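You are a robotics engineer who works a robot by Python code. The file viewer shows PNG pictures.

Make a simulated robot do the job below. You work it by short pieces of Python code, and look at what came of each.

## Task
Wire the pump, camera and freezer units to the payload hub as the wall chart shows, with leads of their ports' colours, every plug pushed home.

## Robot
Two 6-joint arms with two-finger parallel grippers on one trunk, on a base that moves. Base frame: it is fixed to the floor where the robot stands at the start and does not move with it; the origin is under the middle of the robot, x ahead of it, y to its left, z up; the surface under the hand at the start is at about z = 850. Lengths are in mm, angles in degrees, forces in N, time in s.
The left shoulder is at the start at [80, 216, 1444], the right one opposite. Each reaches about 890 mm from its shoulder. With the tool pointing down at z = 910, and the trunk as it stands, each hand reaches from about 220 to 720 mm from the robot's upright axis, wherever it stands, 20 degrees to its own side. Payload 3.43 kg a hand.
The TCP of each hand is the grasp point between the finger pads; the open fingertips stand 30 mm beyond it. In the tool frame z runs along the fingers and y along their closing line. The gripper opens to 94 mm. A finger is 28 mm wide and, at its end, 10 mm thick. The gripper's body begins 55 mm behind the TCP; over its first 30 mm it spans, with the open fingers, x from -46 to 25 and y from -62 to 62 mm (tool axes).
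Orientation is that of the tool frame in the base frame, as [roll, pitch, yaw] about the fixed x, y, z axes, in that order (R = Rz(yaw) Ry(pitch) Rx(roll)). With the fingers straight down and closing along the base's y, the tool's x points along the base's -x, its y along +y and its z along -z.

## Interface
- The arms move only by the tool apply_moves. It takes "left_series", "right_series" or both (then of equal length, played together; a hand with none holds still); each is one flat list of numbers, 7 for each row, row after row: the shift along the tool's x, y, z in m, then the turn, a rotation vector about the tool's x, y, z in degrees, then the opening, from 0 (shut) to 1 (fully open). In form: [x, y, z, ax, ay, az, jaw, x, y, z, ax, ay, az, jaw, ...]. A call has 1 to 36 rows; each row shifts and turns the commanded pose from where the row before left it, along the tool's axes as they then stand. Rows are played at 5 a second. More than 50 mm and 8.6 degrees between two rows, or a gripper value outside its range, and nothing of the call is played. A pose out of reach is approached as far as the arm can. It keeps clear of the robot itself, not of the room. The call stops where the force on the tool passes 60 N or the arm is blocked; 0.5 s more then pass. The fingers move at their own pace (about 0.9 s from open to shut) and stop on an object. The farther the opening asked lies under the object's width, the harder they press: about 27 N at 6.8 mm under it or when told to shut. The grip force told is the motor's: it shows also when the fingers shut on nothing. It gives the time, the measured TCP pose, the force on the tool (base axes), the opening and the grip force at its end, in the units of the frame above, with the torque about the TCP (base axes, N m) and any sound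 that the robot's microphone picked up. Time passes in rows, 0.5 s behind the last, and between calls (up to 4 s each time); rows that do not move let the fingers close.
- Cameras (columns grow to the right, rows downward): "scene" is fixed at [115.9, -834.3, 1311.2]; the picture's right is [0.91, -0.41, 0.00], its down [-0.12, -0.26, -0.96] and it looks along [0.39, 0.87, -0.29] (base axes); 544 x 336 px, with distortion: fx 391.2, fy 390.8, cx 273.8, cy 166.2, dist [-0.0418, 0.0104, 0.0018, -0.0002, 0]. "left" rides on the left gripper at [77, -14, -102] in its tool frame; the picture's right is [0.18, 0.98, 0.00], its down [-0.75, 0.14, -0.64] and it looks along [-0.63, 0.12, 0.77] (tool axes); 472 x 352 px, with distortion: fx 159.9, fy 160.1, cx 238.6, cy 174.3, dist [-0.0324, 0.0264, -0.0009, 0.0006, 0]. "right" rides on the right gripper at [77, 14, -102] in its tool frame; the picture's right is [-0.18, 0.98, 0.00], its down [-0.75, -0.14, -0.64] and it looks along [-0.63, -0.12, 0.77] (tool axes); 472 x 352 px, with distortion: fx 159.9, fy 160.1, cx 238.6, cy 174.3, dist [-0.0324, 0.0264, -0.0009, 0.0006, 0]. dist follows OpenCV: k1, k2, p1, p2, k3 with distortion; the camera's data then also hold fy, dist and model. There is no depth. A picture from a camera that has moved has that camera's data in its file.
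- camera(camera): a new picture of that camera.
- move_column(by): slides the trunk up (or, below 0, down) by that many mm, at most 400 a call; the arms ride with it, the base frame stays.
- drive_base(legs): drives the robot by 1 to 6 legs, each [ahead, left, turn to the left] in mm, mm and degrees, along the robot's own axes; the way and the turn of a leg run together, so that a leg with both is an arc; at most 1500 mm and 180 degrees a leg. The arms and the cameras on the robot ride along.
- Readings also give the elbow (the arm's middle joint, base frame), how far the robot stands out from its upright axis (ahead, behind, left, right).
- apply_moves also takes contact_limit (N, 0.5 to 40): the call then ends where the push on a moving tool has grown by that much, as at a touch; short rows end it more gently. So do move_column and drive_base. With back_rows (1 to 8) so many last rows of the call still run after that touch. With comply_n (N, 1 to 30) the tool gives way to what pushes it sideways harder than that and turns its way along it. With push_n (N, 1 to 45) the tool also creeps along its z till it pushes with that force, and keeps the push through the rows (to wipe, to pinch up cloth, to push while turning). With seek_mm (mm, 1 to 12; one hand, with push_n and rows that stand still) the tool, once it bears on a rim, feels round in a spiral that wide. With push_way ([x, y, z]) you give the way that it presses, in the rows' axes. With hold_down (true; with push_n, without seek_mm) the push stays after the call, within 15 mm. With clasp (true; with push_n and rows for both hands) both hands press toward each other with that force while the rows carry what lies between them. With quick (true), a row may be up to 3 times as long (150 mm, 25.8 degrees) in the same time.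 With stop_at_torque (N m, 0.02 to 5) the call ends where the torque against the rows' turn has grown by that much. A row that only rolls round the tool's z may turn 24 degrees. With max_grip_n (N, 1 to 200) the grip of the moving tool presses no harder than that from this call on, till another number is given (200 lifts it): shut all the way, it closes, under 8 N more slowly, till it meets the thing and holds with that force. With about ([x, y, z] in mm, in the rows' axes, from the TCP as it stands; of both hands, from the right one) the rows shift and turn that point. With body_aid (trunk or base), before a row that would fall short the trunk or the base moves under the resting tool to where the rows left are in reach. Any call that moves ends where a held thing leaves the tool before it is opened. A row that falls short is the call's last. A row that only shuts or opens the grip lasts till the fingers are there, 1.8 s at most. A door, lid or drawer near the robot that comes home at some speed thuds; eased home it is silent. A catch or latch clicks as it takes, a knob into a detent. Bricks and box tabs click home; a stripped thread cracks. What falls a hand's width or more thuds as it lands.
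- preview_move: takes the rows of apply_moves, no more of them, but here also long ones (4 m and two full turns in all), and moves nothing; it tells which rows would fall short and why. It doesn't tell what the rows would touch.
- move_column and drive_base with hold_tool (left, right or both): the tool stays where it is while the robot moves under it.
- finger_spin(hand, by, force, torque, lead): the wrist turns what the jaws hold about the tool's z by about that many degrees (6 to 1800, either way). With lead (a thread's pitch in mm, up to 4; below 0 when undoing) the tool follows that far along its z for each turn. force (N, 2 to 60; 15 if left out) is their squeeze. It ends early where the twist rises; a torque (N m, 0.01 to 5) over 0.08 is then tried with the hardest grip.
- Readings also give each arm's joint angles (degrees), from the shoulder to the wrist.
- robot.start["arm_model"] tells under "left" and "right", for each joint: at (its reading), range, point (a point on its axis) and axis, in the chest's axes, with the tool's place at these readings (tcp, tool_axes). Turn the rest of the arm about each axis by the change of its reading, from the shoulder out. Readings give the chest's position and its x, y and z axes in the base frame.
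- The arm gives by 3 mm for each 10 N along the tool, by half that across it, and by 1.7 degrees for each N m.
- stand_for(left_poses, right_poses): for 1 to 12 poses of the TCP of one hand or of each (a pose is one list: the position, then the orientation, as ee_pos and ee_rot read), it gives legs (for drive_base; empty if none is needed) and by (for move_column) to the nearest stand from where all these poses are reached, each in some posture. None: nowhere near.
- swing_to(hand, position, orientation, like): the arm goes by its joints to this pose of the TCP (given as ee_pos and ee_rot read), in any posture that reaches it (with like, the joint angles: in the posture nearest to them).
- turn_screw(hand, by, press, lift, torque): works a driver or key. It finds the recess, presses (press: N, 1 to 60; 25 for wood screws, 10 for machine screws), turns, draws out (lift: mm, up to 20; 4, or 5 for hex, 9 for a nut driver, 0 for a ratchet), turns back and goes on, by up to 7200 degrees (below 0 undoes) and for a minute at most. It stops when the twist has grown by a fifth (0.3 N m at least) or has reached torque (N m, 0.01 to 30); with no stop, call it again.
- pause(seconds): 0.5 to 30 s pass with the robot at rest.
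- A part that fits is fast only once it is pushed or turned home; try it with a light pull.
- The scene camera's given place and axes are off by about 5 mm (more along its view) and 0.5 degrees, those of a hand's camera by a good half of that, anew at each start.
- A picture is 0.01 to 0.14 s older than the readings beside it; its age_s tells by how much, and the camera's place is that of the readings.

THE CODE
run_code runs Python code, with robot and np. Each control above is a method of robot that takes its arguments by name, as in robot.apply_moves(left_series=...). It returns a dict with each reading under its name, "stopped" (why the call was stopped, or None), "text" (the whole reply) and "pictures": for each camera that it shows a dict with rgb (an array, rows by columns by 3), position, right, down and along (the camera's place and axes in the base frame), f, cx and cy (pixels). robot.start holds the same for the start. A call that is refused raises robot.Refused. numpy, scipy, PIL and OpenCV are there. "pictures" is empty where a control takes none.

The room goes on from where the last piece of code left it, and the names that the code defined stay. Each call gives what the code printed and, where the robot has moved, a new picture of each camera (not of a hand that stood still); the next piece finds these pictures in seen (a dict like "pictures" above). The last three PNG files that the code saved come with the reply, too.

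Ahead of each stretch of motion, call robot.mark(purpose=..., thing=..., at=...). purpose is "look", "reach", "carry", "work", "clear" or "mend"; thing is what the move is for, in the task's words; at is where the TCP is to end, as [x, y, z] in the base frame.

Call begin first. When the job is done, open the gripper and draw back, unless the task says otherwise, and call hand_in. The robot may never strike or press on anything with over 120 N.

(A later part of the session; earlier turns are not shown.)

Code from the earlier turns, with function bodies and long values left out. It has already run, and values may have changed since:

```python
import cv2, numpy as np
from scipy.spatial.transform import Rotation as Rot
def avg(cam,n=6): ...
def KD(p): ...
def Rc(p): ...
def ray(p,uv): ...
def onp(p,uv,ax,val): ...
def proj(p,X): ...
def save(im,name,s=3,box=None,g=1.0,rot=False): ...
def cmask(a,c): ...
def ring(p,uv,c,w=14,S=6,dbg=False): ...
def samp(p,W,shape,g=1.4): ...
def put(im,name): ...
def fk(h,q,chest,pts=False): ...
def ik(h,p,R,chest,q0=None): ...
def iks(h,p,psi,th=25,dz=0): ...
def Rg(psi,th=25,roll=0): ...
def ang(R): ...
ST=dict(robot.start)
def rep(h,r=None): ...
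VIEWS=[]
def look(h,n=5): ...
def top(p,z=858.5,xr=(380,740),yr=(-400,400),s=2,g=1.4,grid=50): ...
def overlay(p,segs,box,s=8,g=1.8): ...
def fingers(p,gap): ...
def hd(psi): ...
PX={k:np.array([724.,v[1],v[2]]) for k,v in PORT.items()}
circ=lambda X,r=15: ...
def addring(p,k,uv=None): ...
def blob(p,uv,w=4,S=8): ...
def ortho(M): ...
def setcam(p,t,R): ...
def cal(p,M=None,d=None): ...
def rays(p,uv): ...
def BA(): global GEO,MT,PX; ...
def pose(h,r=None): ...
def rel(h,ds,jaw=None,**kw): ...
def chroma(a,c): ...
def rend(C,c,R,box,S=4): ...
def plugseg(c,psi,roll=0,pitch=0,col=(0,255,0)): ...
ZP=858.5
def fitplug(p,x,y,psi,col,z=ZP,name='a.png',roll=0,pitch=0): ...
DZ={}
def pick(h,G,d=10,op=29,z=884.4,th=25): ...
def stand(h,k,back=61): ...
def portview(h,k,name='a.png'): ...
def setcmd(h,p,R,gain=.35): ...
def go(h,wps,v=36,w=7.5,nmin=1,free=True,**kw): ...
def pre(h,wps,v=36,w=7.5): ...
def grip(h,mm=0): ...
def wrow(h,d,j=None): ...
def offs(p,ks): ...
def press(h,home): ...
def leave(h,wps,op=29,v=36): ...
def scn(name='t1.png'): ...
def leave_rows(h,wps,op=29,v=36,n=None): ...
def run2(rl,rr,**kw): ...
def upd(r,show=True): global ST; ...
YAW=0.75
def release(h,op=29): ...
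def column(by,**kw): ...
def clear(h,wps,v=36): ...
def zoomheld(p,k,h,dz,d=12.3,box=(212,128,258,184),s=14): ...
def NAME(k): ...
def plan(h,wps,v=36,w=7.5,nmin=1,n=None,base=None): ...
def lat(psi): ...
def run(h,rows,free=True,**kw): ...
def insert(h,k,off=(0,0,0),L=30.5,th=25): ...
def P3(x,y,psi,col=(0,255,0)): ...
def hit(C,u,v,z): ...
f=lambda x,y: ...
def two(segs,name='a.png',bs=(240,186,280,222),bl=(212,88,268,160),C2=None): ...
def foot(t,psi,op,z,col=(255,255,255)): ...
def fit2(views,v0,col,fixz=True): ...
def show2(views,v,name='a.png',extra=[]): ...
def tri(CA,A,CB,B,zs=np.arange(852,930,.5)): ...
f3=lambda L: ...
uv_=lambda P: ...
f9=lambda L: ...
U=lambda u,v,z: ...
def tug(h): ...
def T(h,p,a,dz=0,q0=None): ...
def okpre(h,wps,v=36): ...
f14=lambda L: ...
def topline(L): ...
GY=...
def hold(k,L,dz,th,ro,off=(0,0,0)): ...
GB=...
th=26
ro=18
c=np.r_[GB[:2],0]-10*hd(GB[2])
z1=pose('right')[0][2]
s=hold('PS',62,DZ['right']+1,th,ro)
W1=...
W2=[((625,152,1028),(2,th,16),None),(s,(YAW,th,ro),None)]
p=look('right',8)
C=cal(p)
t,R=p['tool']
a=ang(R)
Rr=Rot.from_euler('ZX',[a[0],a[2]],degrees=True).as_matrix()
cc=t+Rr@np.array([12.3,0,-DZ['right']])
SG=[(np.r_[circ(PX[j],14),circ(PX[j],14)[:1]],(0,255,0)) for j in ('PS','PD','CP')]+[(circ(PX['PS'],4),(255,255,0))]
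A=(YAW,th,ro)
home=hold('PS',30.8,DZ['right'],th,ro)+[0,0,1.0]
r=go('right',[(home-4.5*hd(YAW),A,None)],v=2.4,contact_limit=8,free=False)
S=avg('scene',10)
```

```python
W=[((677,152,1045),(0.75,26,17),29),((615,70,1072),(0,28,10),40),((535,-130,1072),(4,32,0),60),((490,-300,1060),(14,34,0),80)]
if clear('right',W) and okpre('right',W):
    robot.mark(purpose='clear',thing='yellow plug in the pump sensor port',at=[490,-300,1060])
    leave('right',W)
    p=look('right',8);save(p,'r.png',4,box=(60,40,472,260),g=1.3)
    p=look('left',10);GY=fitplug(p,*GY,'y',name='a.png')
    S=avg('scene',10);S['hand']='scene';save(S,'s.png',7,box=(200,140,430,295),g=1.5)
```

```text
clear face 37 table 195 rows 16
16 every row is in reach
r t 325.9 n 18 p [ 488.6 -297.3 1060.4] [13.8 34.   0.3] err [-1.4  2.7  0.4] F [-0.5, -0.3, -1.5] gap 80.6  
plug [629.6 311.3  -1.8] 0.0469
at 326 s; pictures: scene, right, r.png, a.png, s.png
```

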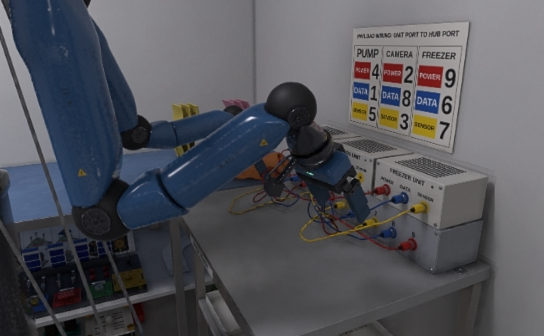

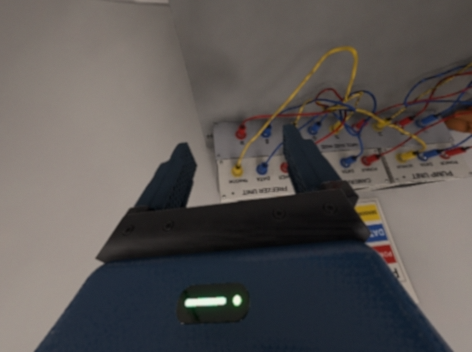

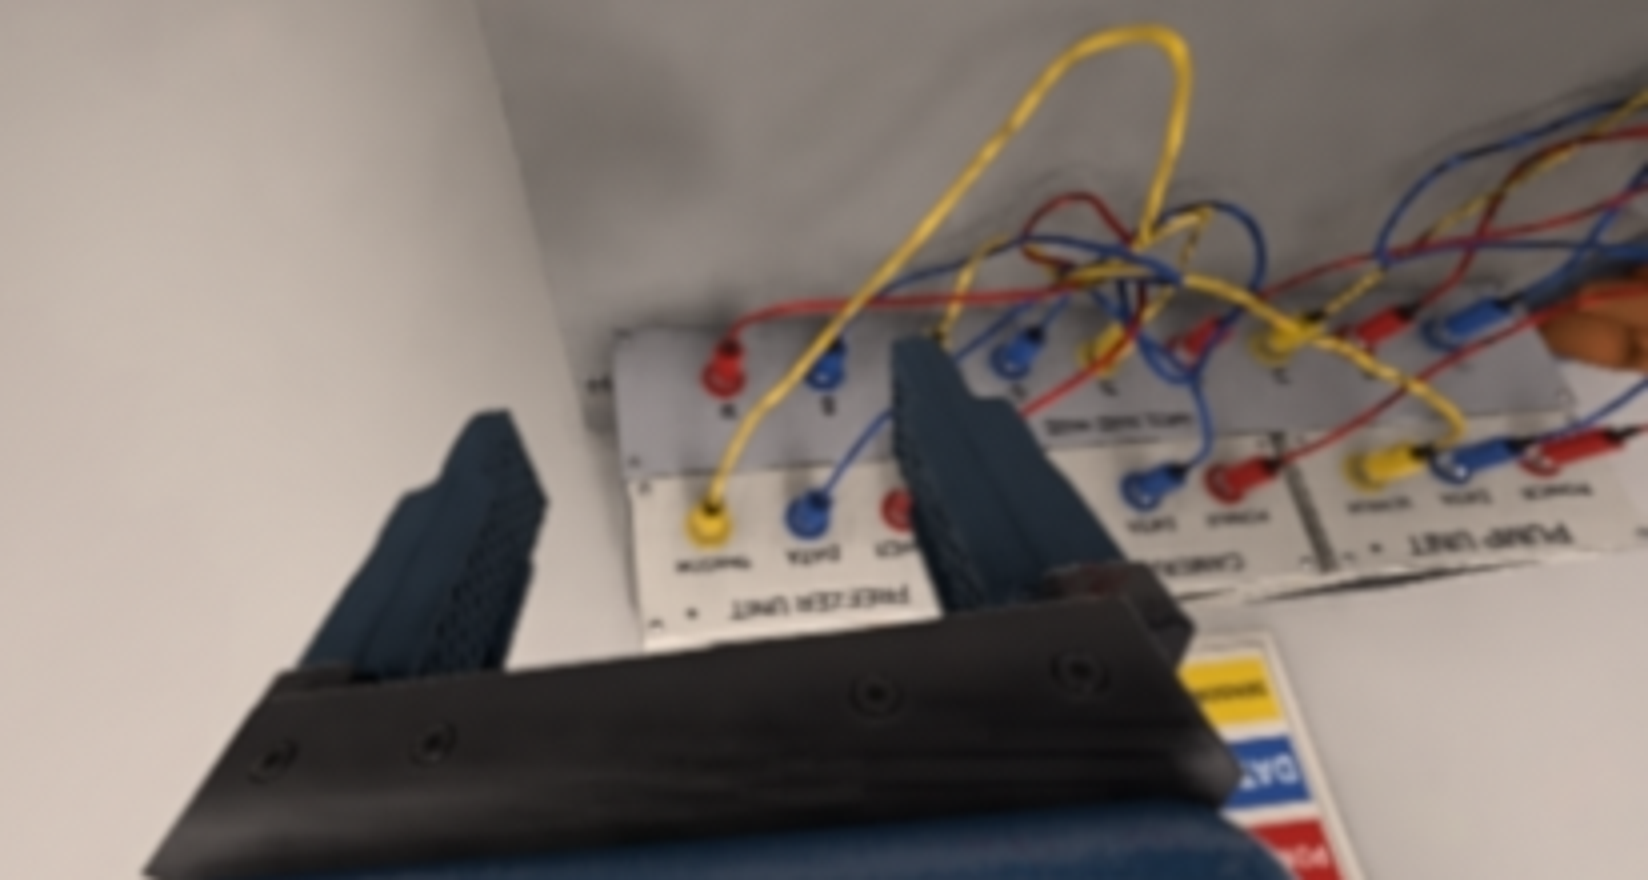

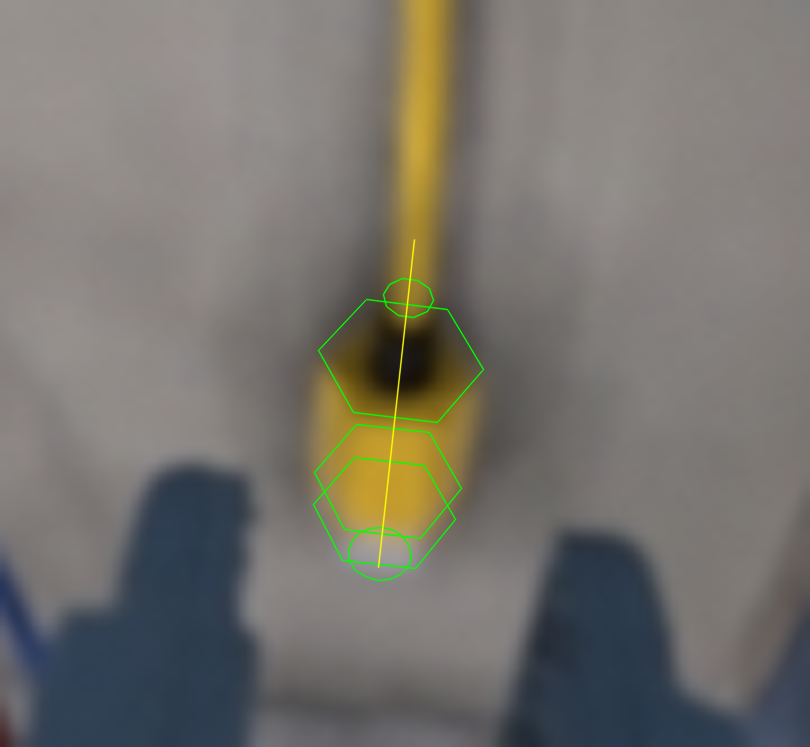

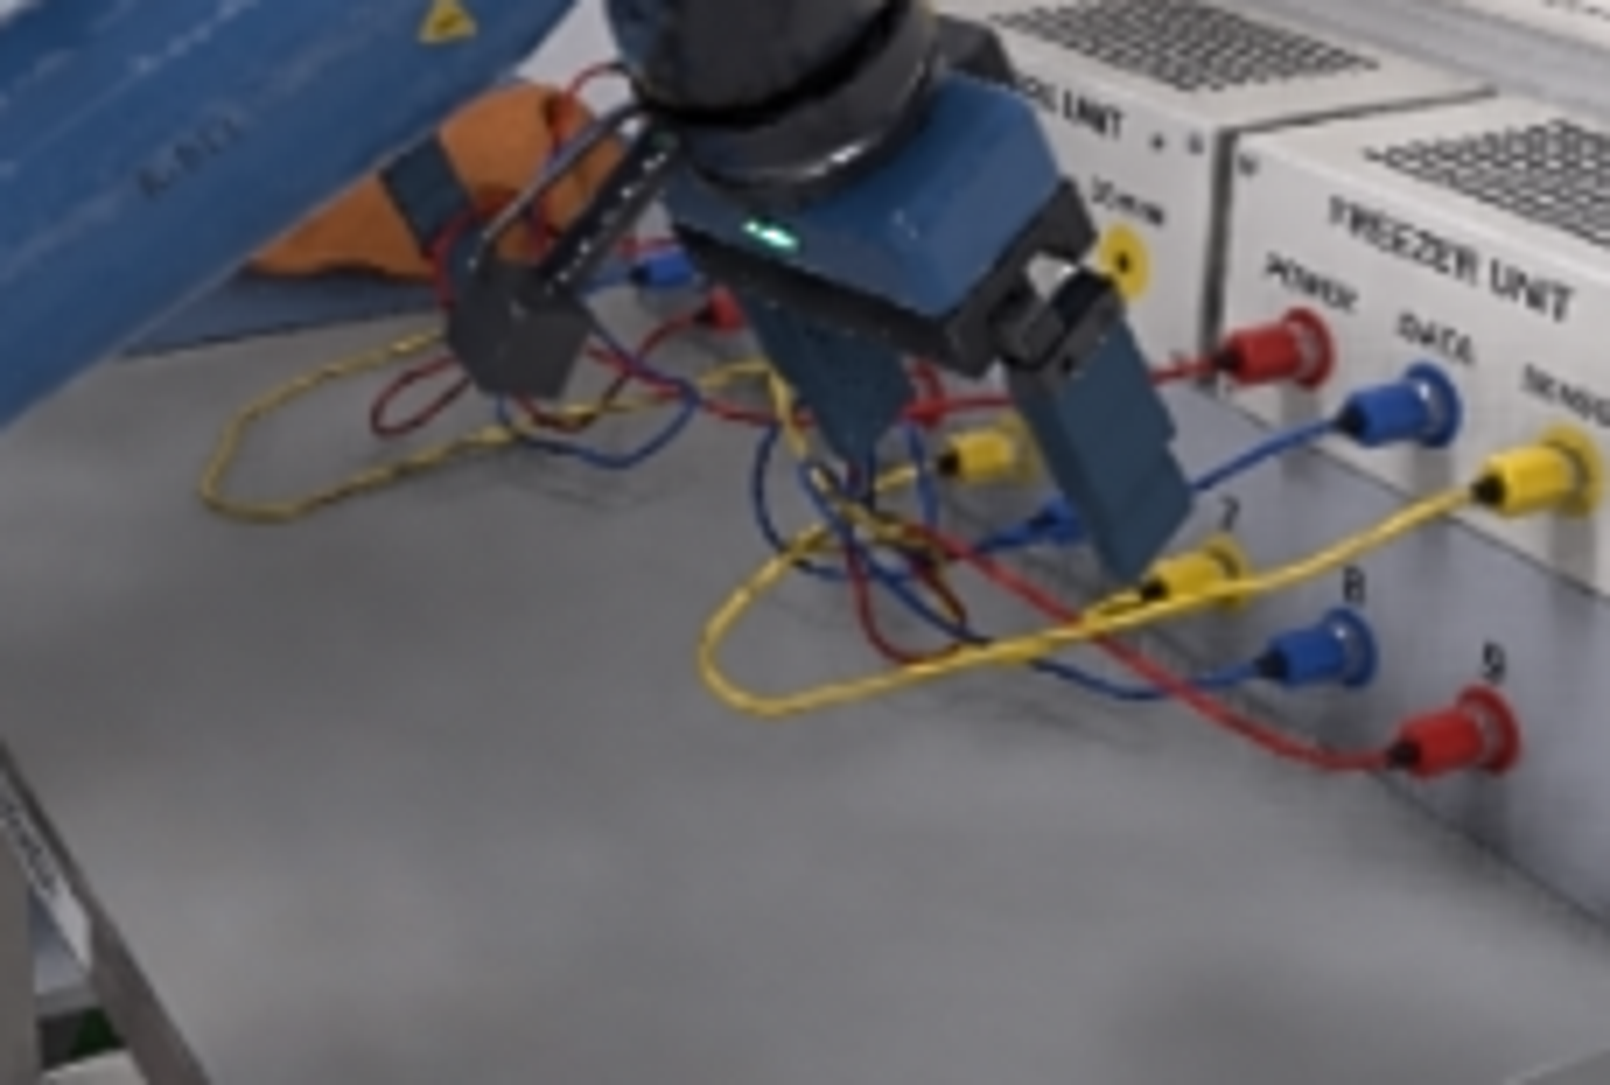

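```python
th=28;psi=-3;c=np.r_[GY[:2],0]-10.5*hd(psi)
robot.mark(purpose='reach',thing='free yellow plug of the hub 3 lead',at=[float(c[0]),float(c[1]),884.4])
r=go('left',[((c[0]-7,c[1]+1,902),(psi,th),29),((c[0],c[1],884.4),(psi,th),29)],v=13)
assert not r['stopped'] and np.linalg.norm(r['left_force'])<4
z1=pose('left')[0][2];grip('left',0);DZ['left']=(z1+pose('left')[0][2])/2-ZP;print(DZ)
p=look('left');put(zoomheld(p,'CS','left',DZ['left'],d=12.8,box=(205,115,275,185),s=11),'b.png');save(p,'l.png',3,g=1.5)
s=stand('left','CS',62)
W=[((600,314,915),(psi,th),None),((555,308,970),(psi,th),None),((520,200,1025),(-3,th),None),((545,60,1040),(-3,th),None),((620,-42,1034),(0,th),None),(s+[0,0,1],(YAW,th),None)]
print(clear('left',W),okpre('left',W+[(stand('left','CS',24),(YAW,th),None)]))
```

```text
l t 327.4 n 5 p [620.8 312.7 886.8] [-2.9 27.9  0.1] err [1.6 0.8 2.4] F [-0.3, -0.5, 0.3] gap 29.4  
l t 328.1 n 1 p [620.8 312.8 886.4] [-2.9 27.9  0.1] err [1.1 0.7 1.1] F [0.0, -0.2, 0.1] gap 18.2  
{'left': np.float64(28.08898014714532), 'right': np.float64(25.055999405551006)}
clear face 64 table 68 rows 17
18 every row is in reach
True True
at 328 s; pictures: scene, left, b.png, l.png
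```

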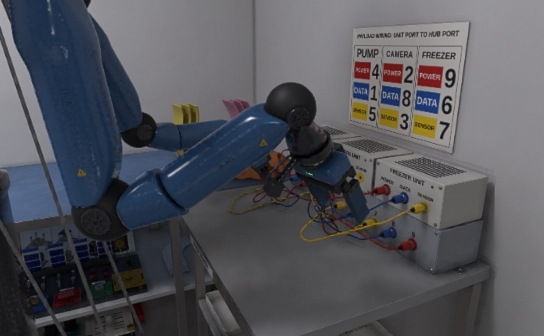

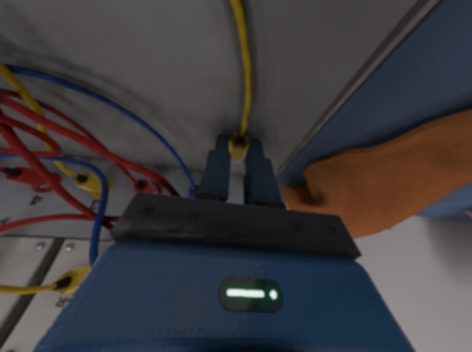

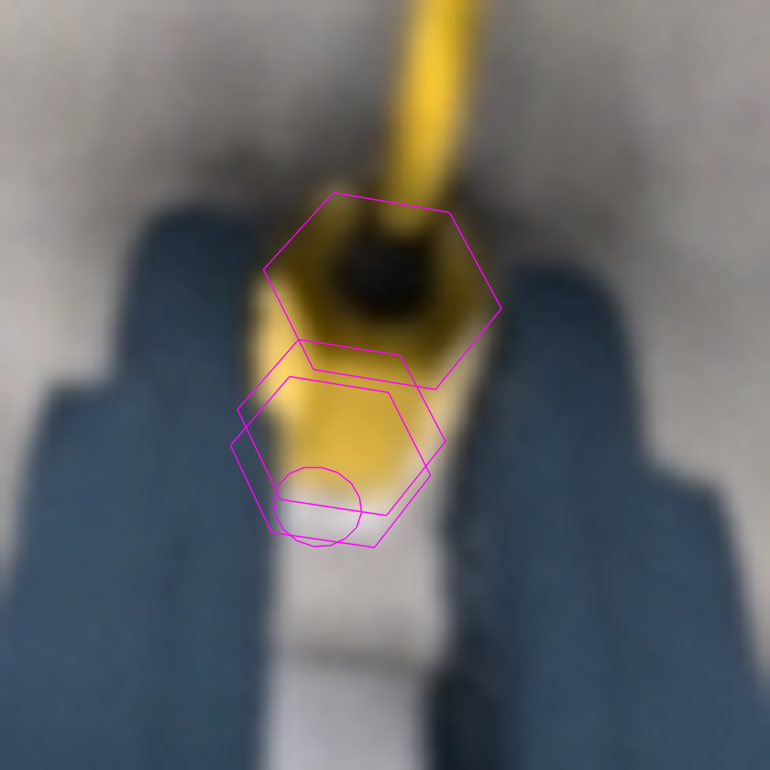

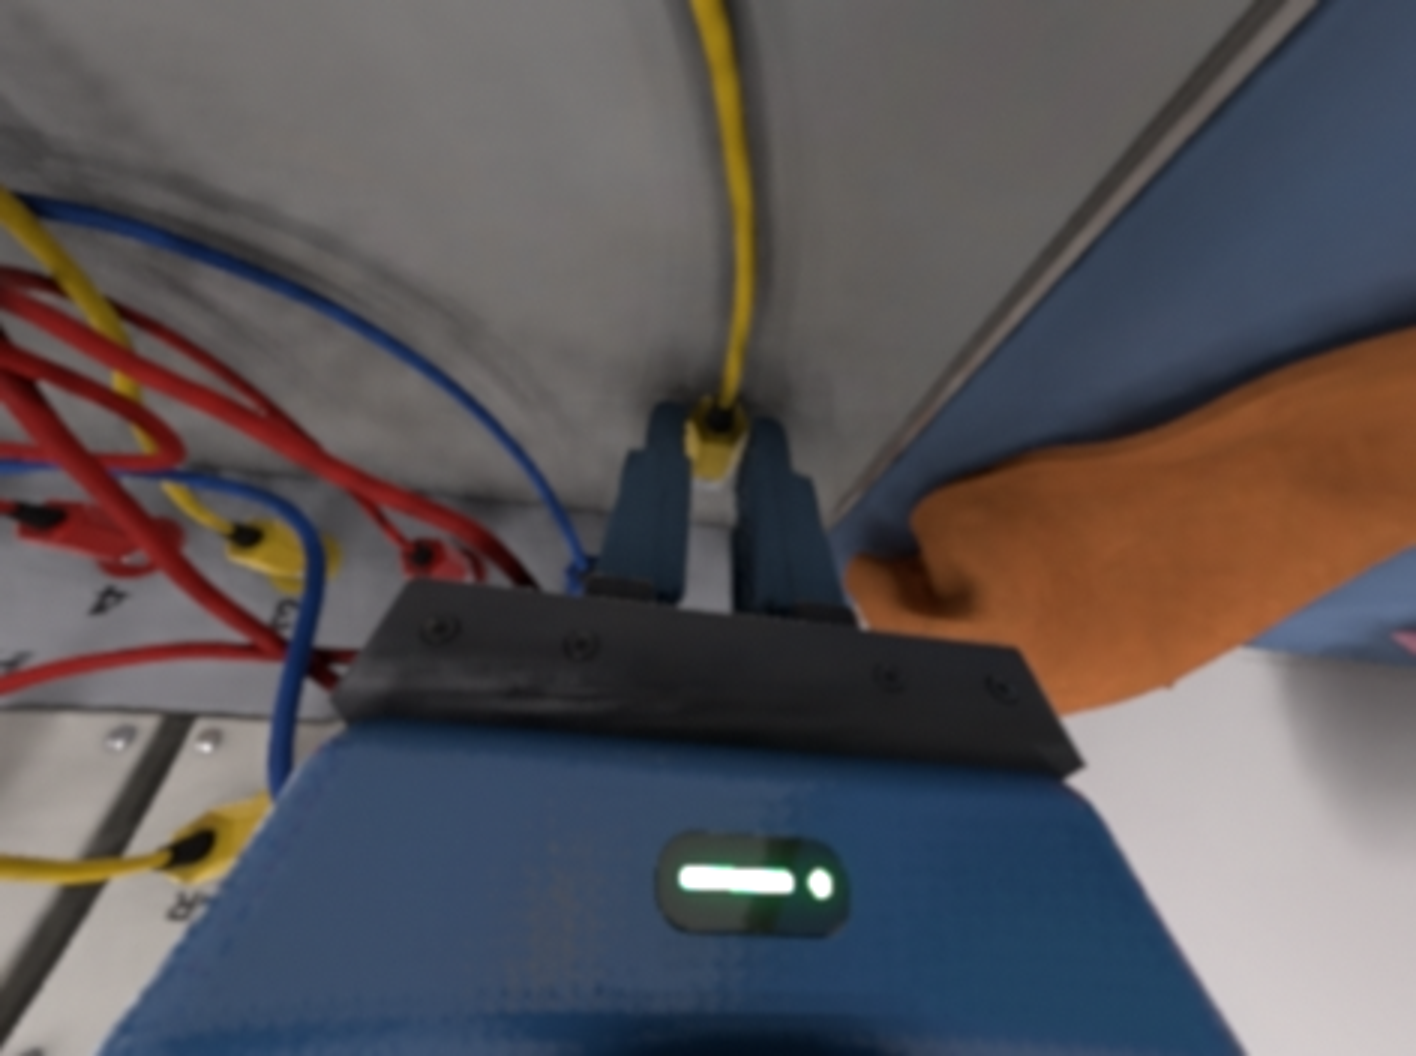

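```python
robot.mark(purpose='carry',thing='yellow plug to the camera sensor port',at=[float(x) for x in s])
go('left',W,v=30)
p=portview('left','CS');put(zoomheld(p,'CS','left',DZ['left'],d=11.5,box=(205,115,275,185),s=11),'b.png');save(p,'l.png',3,g=1.5)
```

```text
l t 332.6 n 20 p [ 666.5  -51.3 1016.6] [ 0.6 27.8  0.1] err [ 0.9 -0.7 -1.7] F [-0.4, 0.2, -0.2] gap 18.2
at 333 s; pictures: scene, left, a.png, b.png, l.png
```

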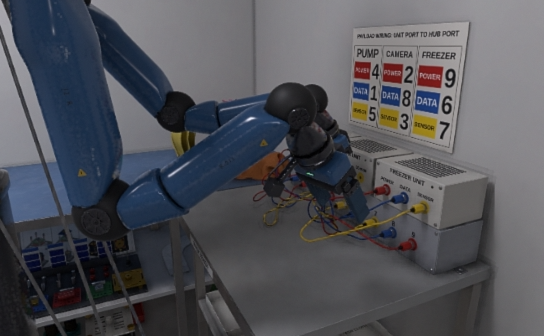

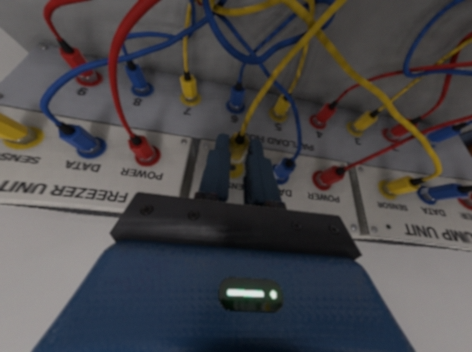

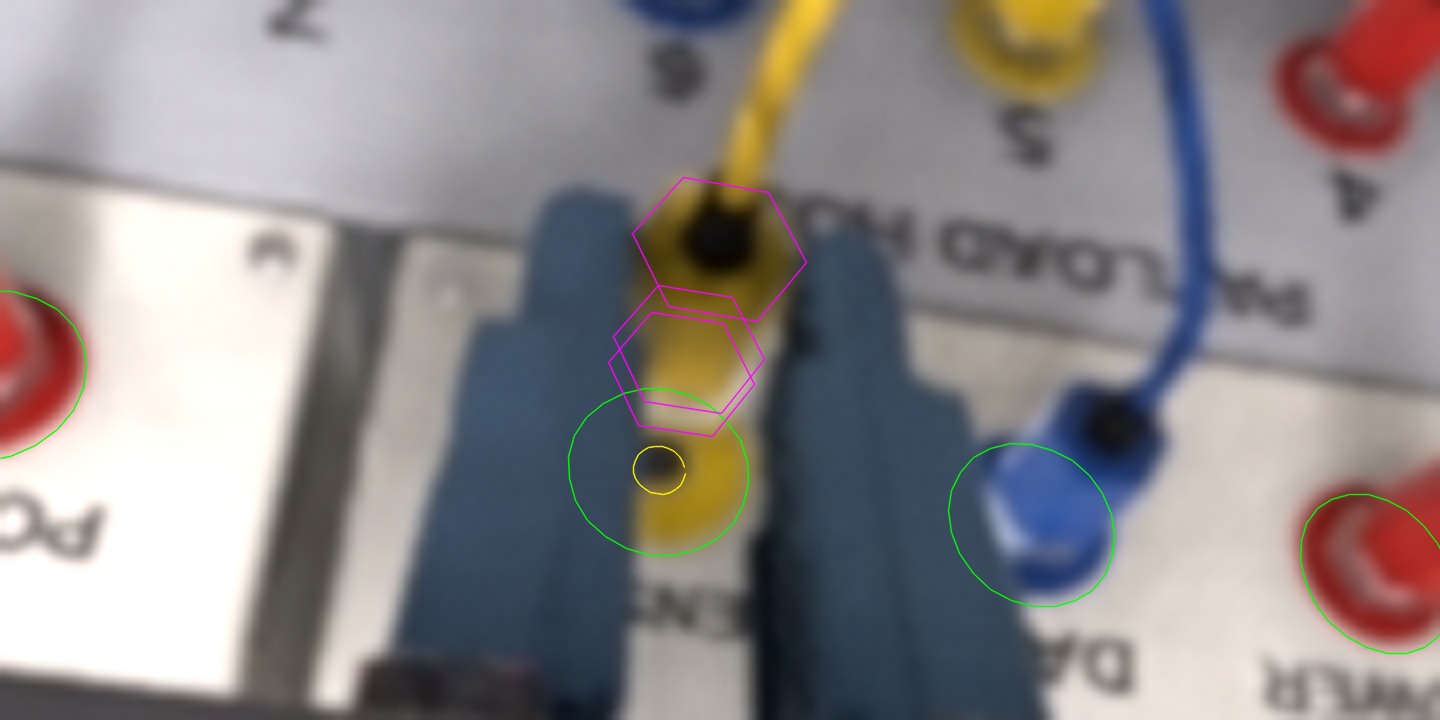

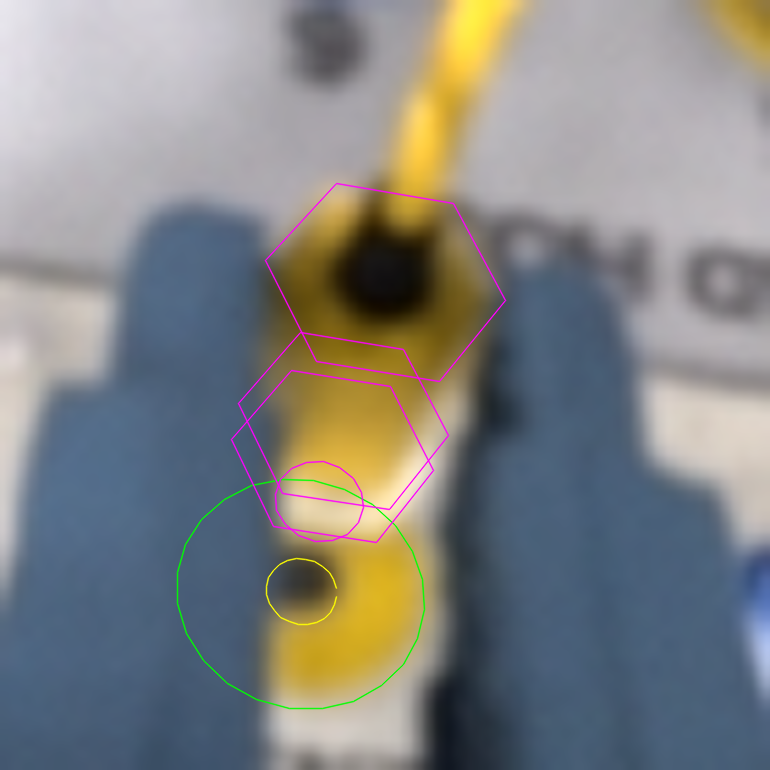

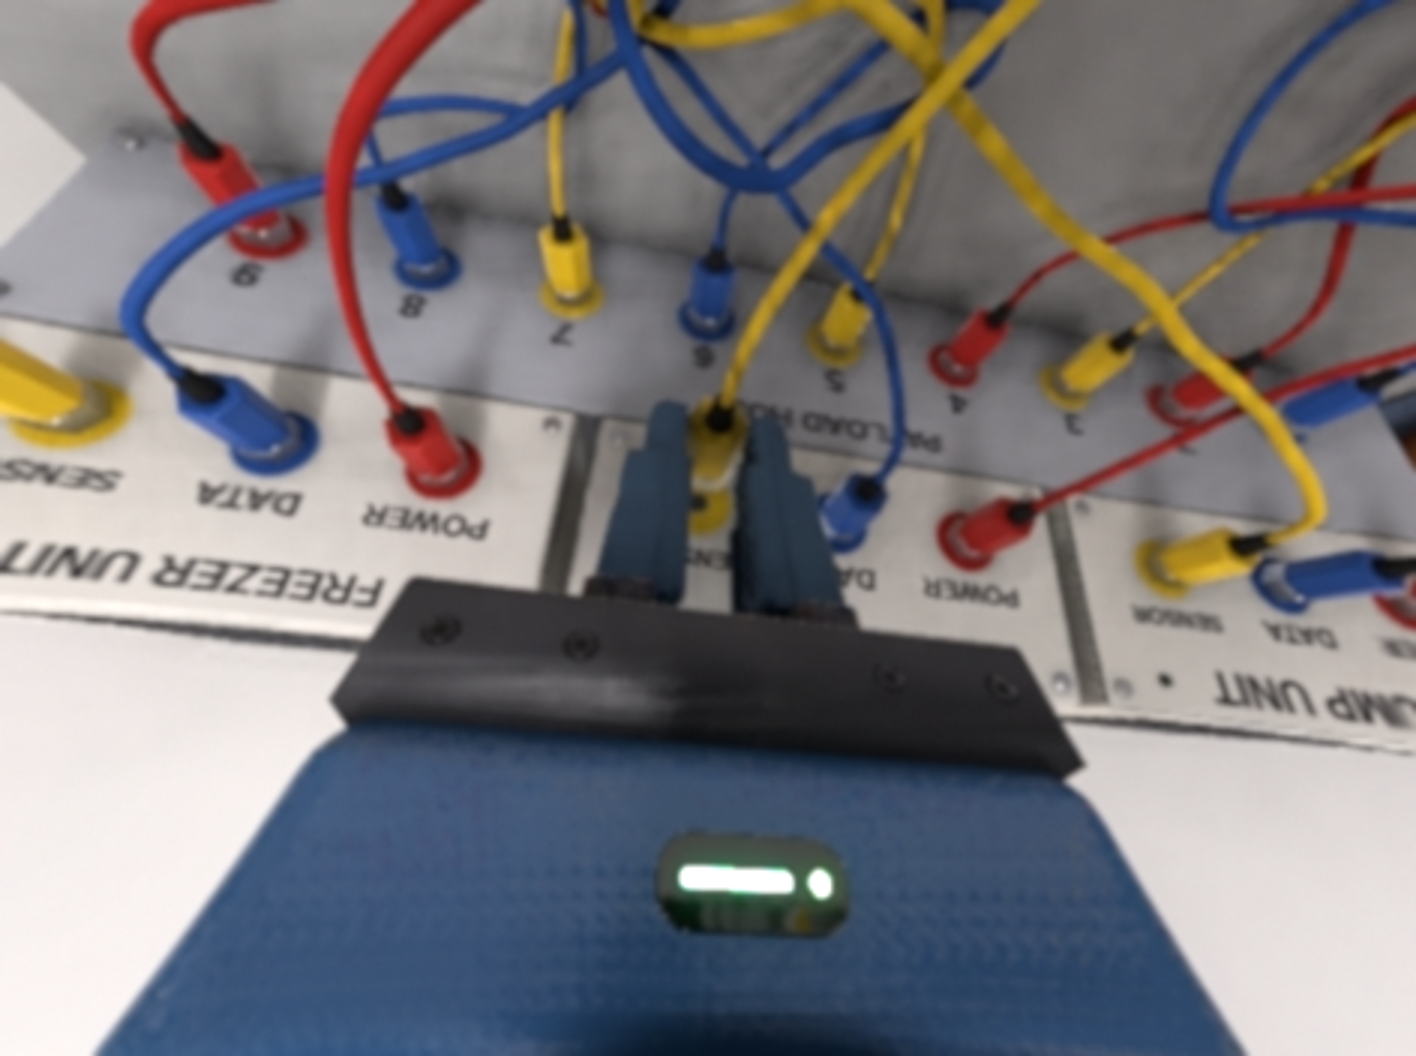

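```python
ok=insert('left','CS',np.array([0,0,-0.6]),L=30,th=28);print(ok)
p=look('left',8);save(p,'l.png',3,g=1.5)
```

```text
l t 333.4 n 3 p [ 681.   -49.6 1016.7] [ 0.5 27.8  0.1] err [-0.6  0.8 -1. ] F [-0.1, 0.9, 0.0] gap 18.2  
l t 335.0 n 6 p [ 690.   -49.4 1018.3] [ 0.8 27.9 -0.1] err [-3.1  0.8  0.7] F [-5.9, -1.8, -0.2] gap 18.2  
l t 336.6 n 7 p [ 696.5  -49.5 1019.1] [ 0.9 27.3 -0. ] err [-8.1  0.6  1.5] F [-18.3, 0.2, 1.3] gap 18.2 ['heard: snap'] 
  depth vs home -1.1
l t 337.6 n 4 p [ 695.8  -50.3 1017. ] [ 0.9 28.6 -0.3] err [ 4.7  0.  -0.7] F [8.2, -0.9, -2.1] gap 18.2  
  pull 8.2 moved -0.6
True
at 338 s; pictures: scene, left, l.png
```

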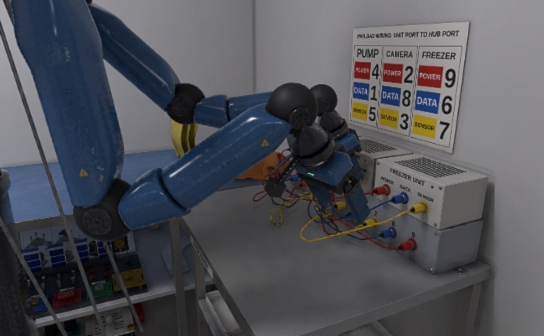

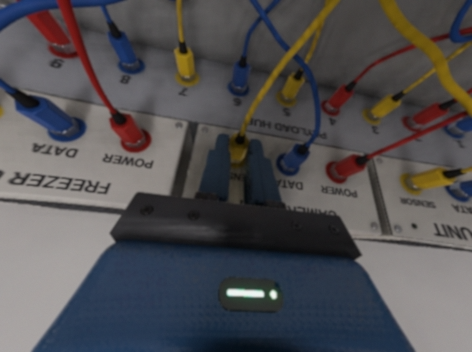

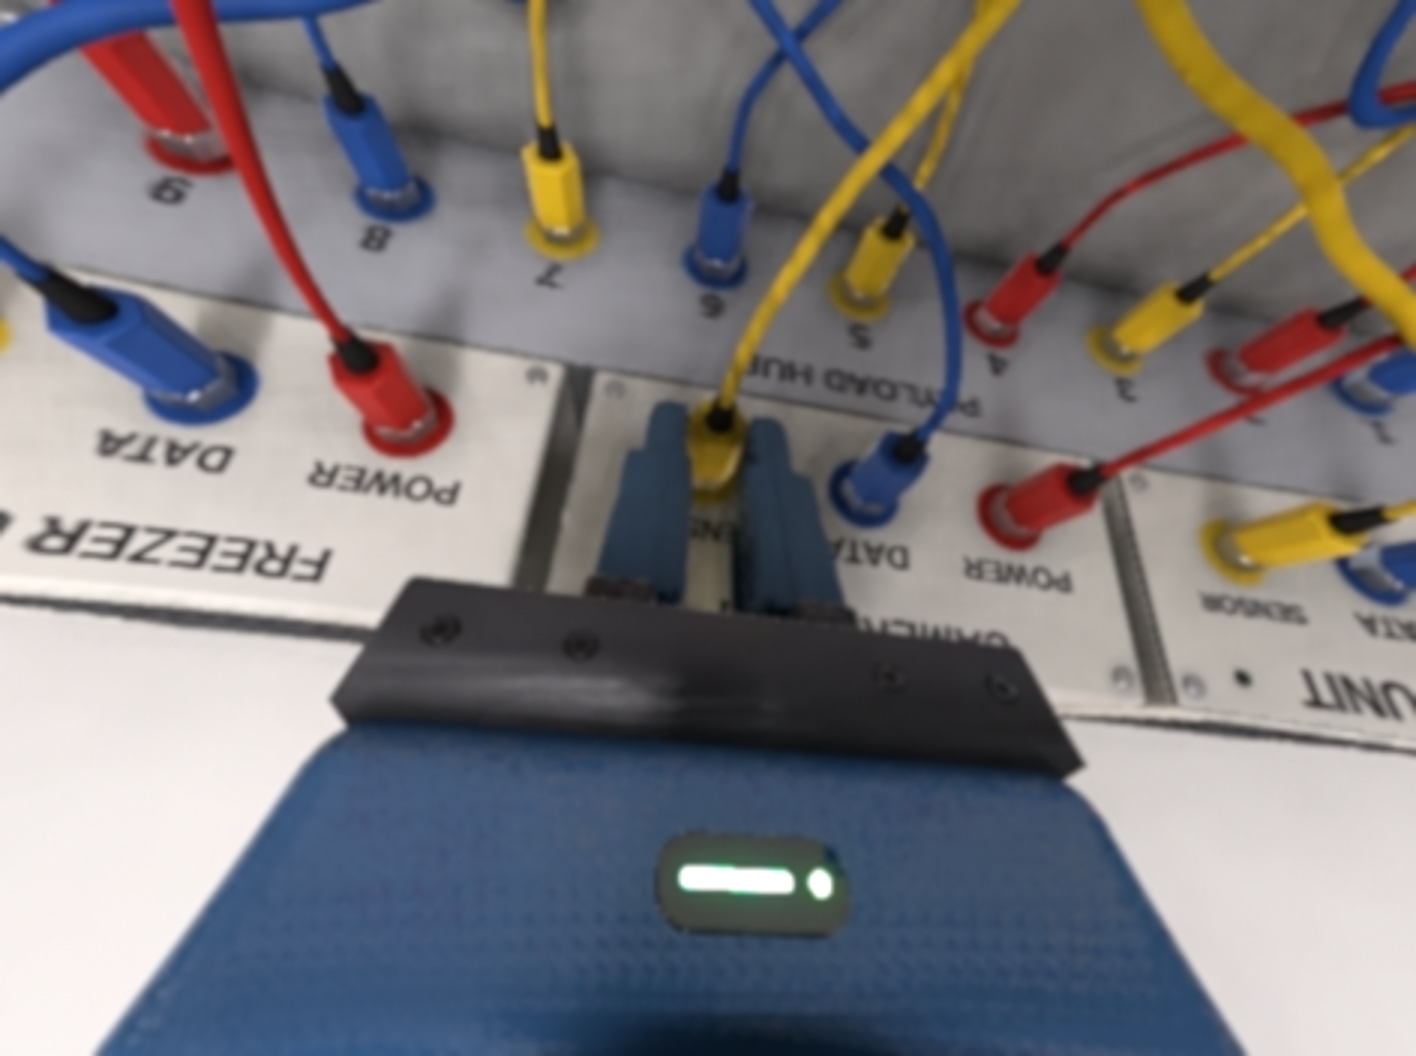

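```python
W=[((679,-50,1048),(0.75,28),29),((620,10,1075),(0,29),45),((545,110,1075),(-3,31),70),((510,150,1070),(-6,32),90)]
if clear('left',W) and okpre('left',W):
    robot.mark(purpose='clear',thing='yellow plug in the camera sensor port',at=[510,150,1070])
    leave('left',W)
    pl=look('left',10);save(pl,'l.png',4,box=(40,0,420,220),g=1.6,rot=True)
    pr=look('right',10);save(pr,'r.png',6,box=(200,30,472,210),g=1.4,rot=True)
    S=avg('scene',10);S['hand']='scene';save(S,'s.png',3,g=1.4)
```

```text
clear face 58 table 202 rows 10
10 every row is in reach
l t 340.8 n 12 p [ 510.6  150.  1071.5] [-5.8 31.8 -0.1] err [ 0.6 -0.   1.5] F [0.5, 0.1, 0.0] gap 89.4
at 341 s; pictures: scene, left, l.png, r.png, s.png
```

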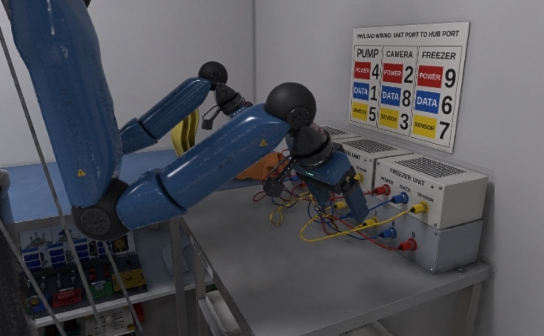

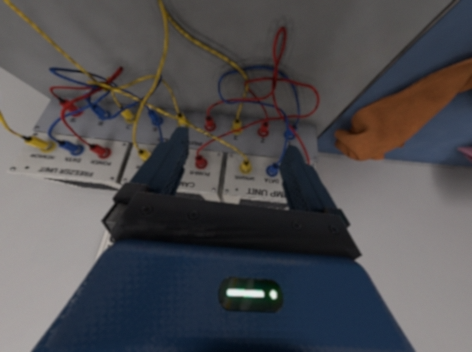

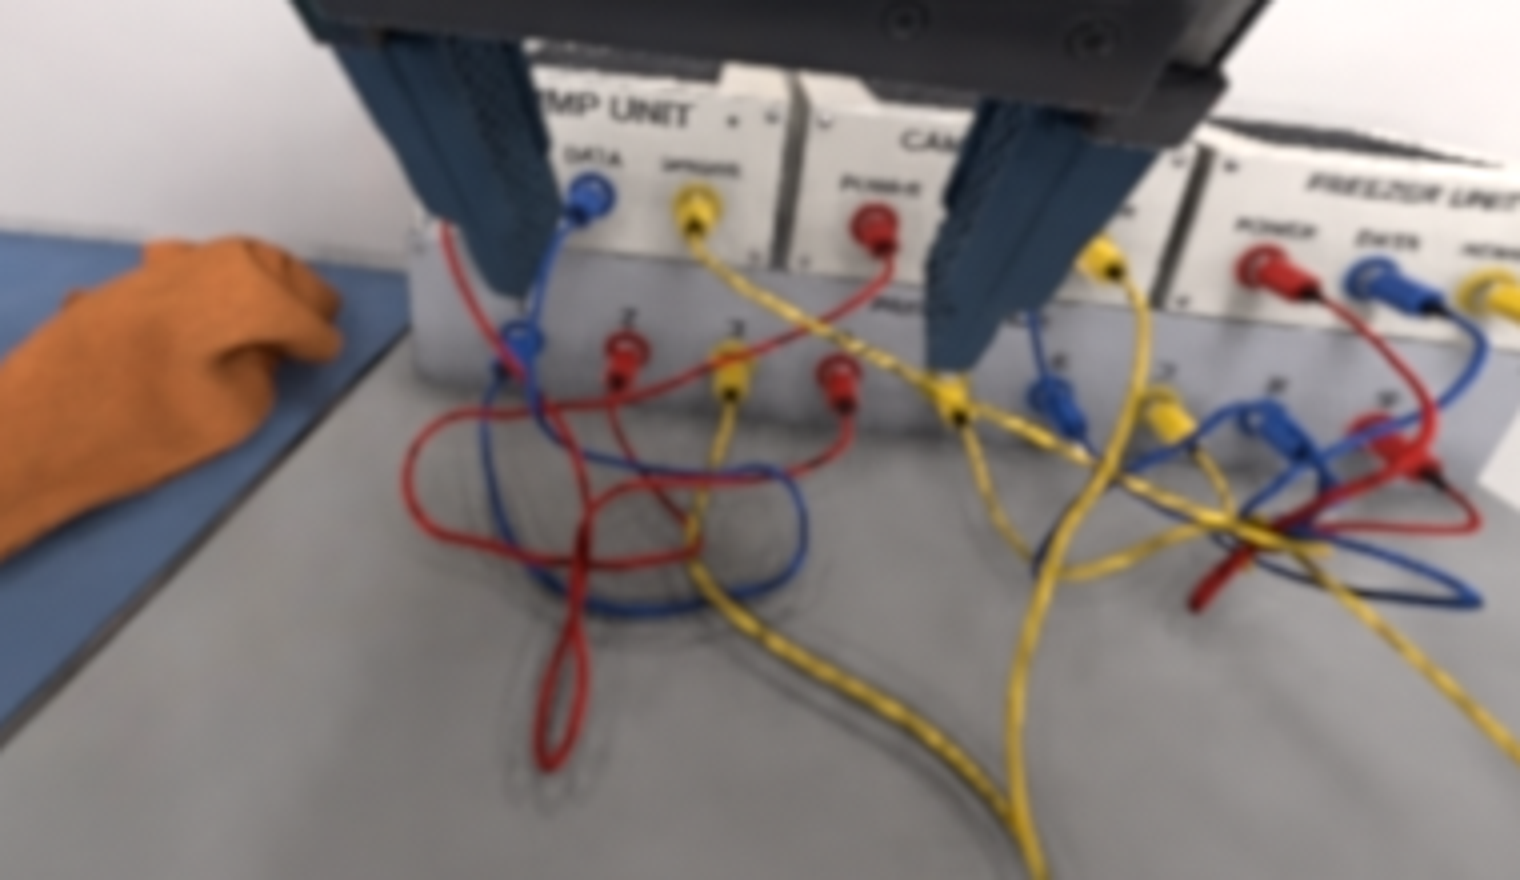

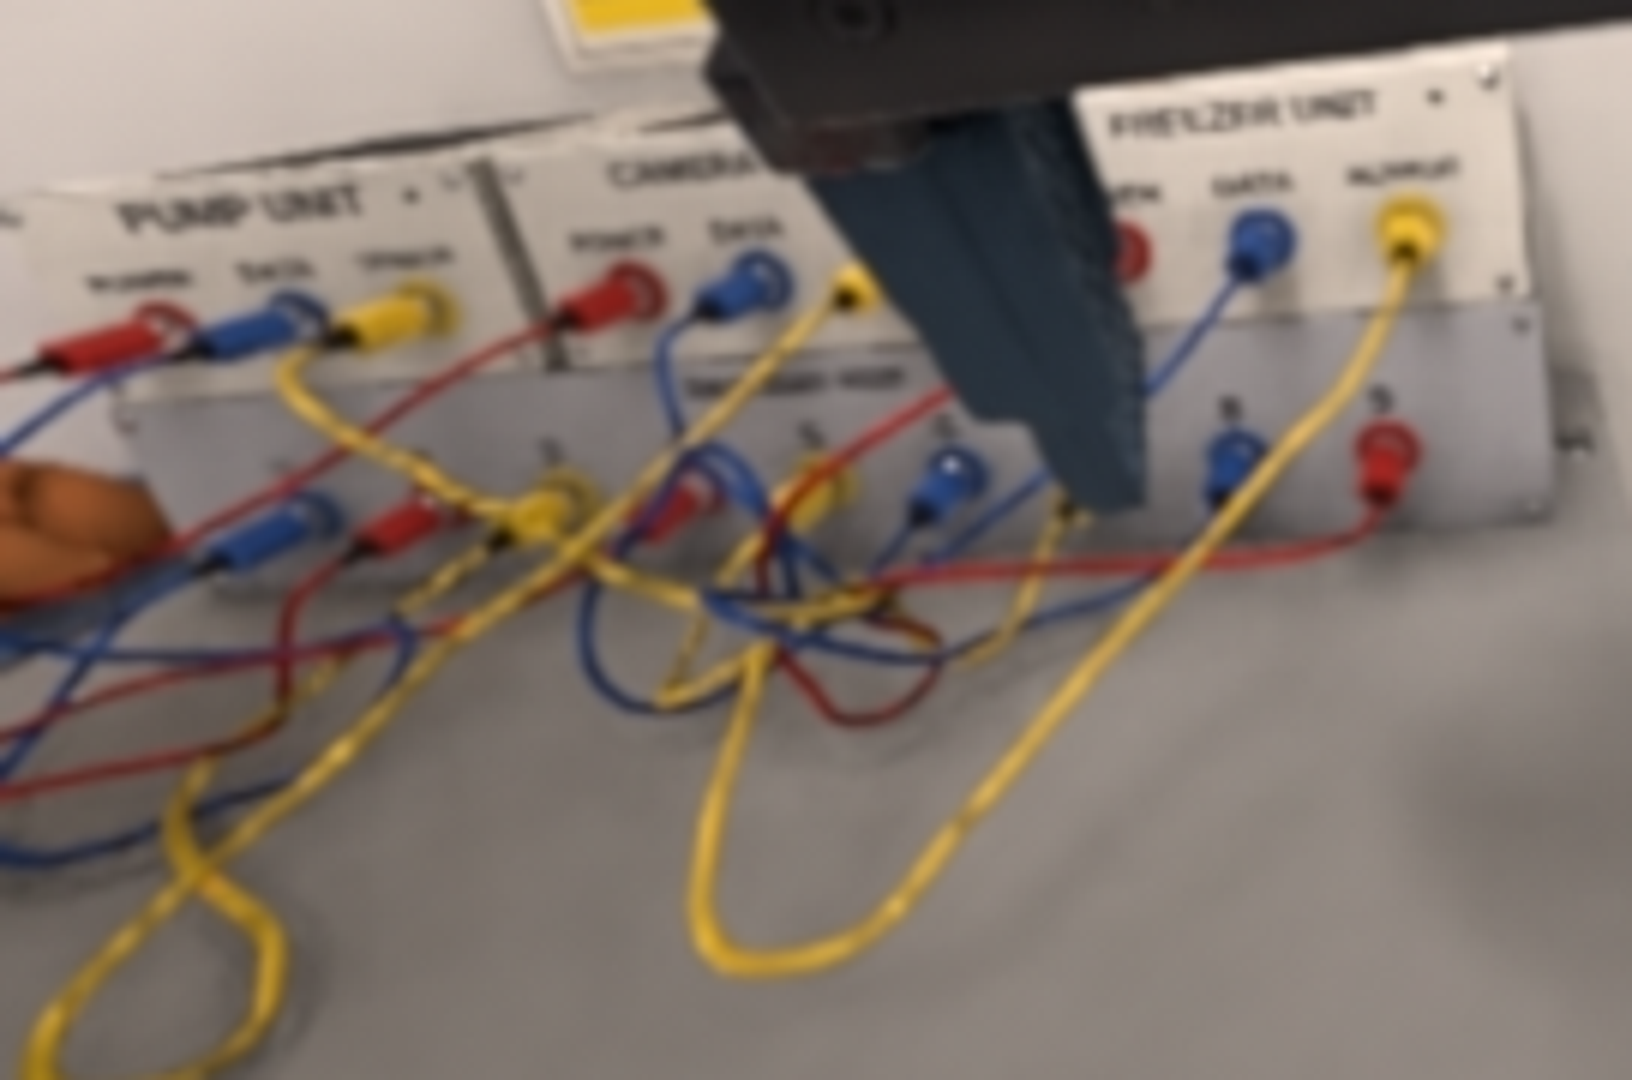

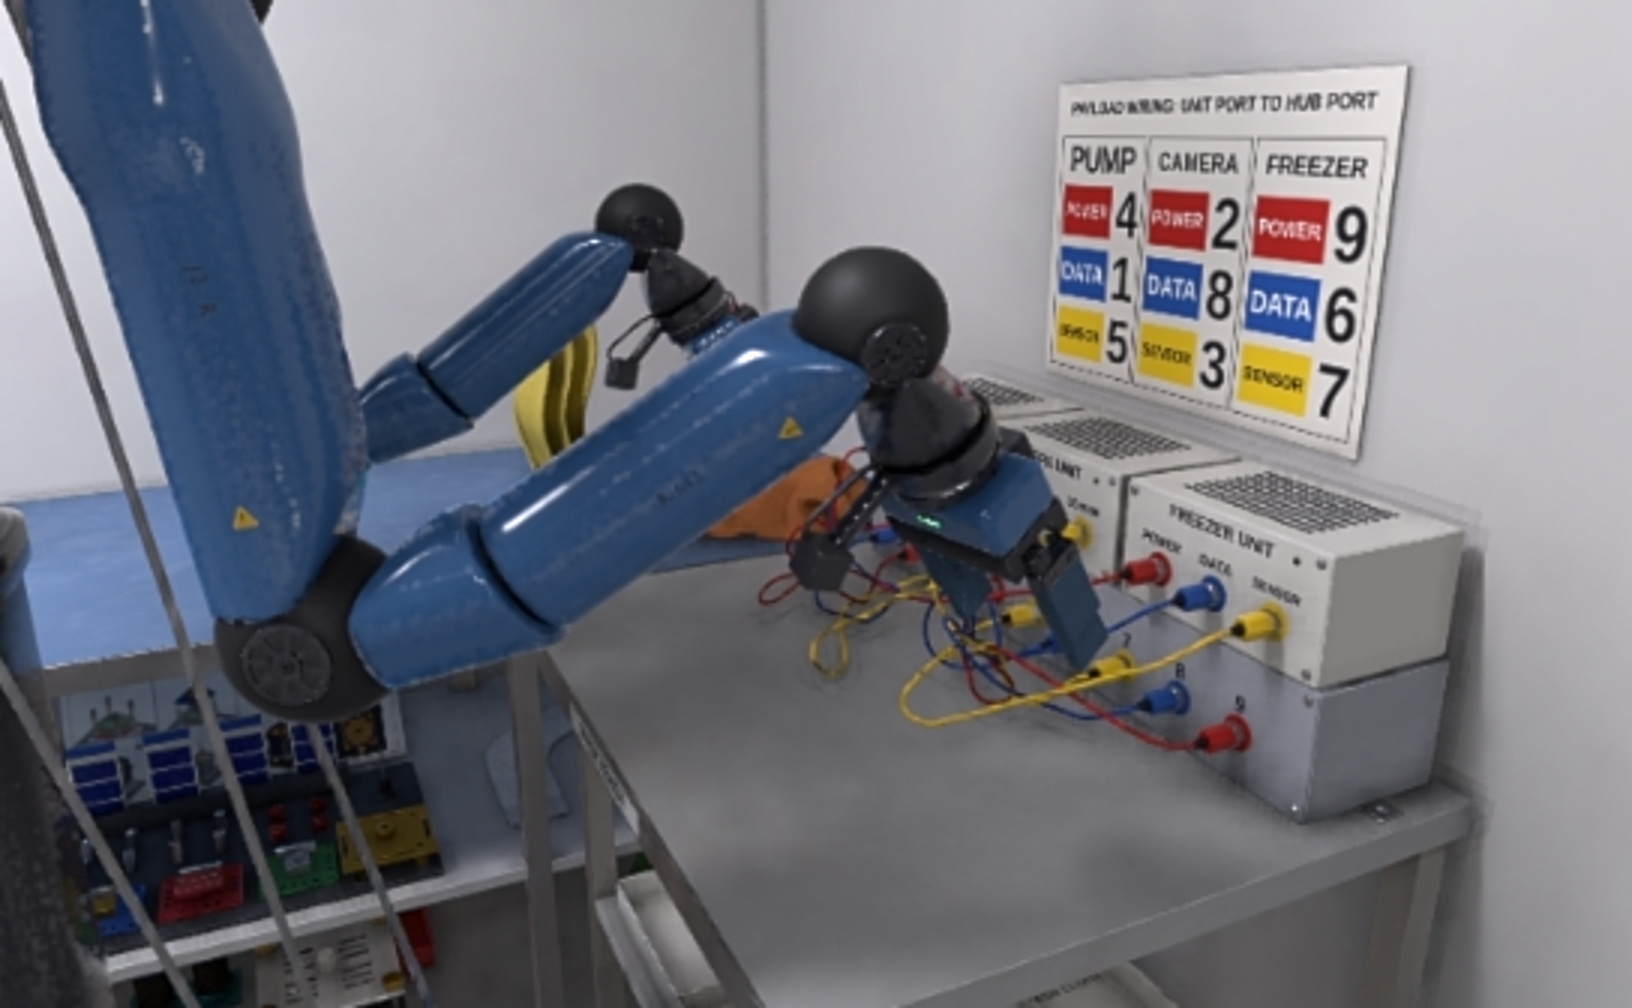

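```python
def seat(k):
    c=PX[k]-19.2*hd(YAW);S_=plugseg(c,YAW,col=(0,255,0));return [S_[0],S_[4]]
def tiles(C,ks):
    ims=[]
    for k in ks:
        c=PX[k]-20*hd(YAW);uv=proj(C,c[None])[0];d=np.linalg.norm(C['position']-c);w=int(C['f']*45/d)+3
        b=(max(int(uv[0])-w,0),max(int(uv[1])-w,0),min(int(uv[0])+w,C['rgb'].shape[1]),min(int(uv[1])+w,C['rgb'].shape[0]))
        im=overlay(C,seat(k),b,12,1.6);im=cv2.resize(im,(260,260));cv2.putText(im,str(k),(4,22),0,.8,(255,255,255),2);ims.append(im)
    return np.hstack(ims)
Vl=[v for v in VIEWS if v['hand']=='left'][-2]
put(np.vstack([tiles(cal(pr),['PP','PD','PS','CP','CD',1]),tiles(cal(pl),[2,3,4,5,'CS',6]),tiles(cal(S),[7,8,9,'FP','FD','FS'])]),'a.png')
print(ST['left_finger_gap'],ST['right_finger_gap'],pose('left')[0],pose('right')[0])
```

```text
89.4 80.2 [ 510.6  150.  1071.5] [ 488.1 -297.1 1061.2]
at 341 s; pictures: a.png
```

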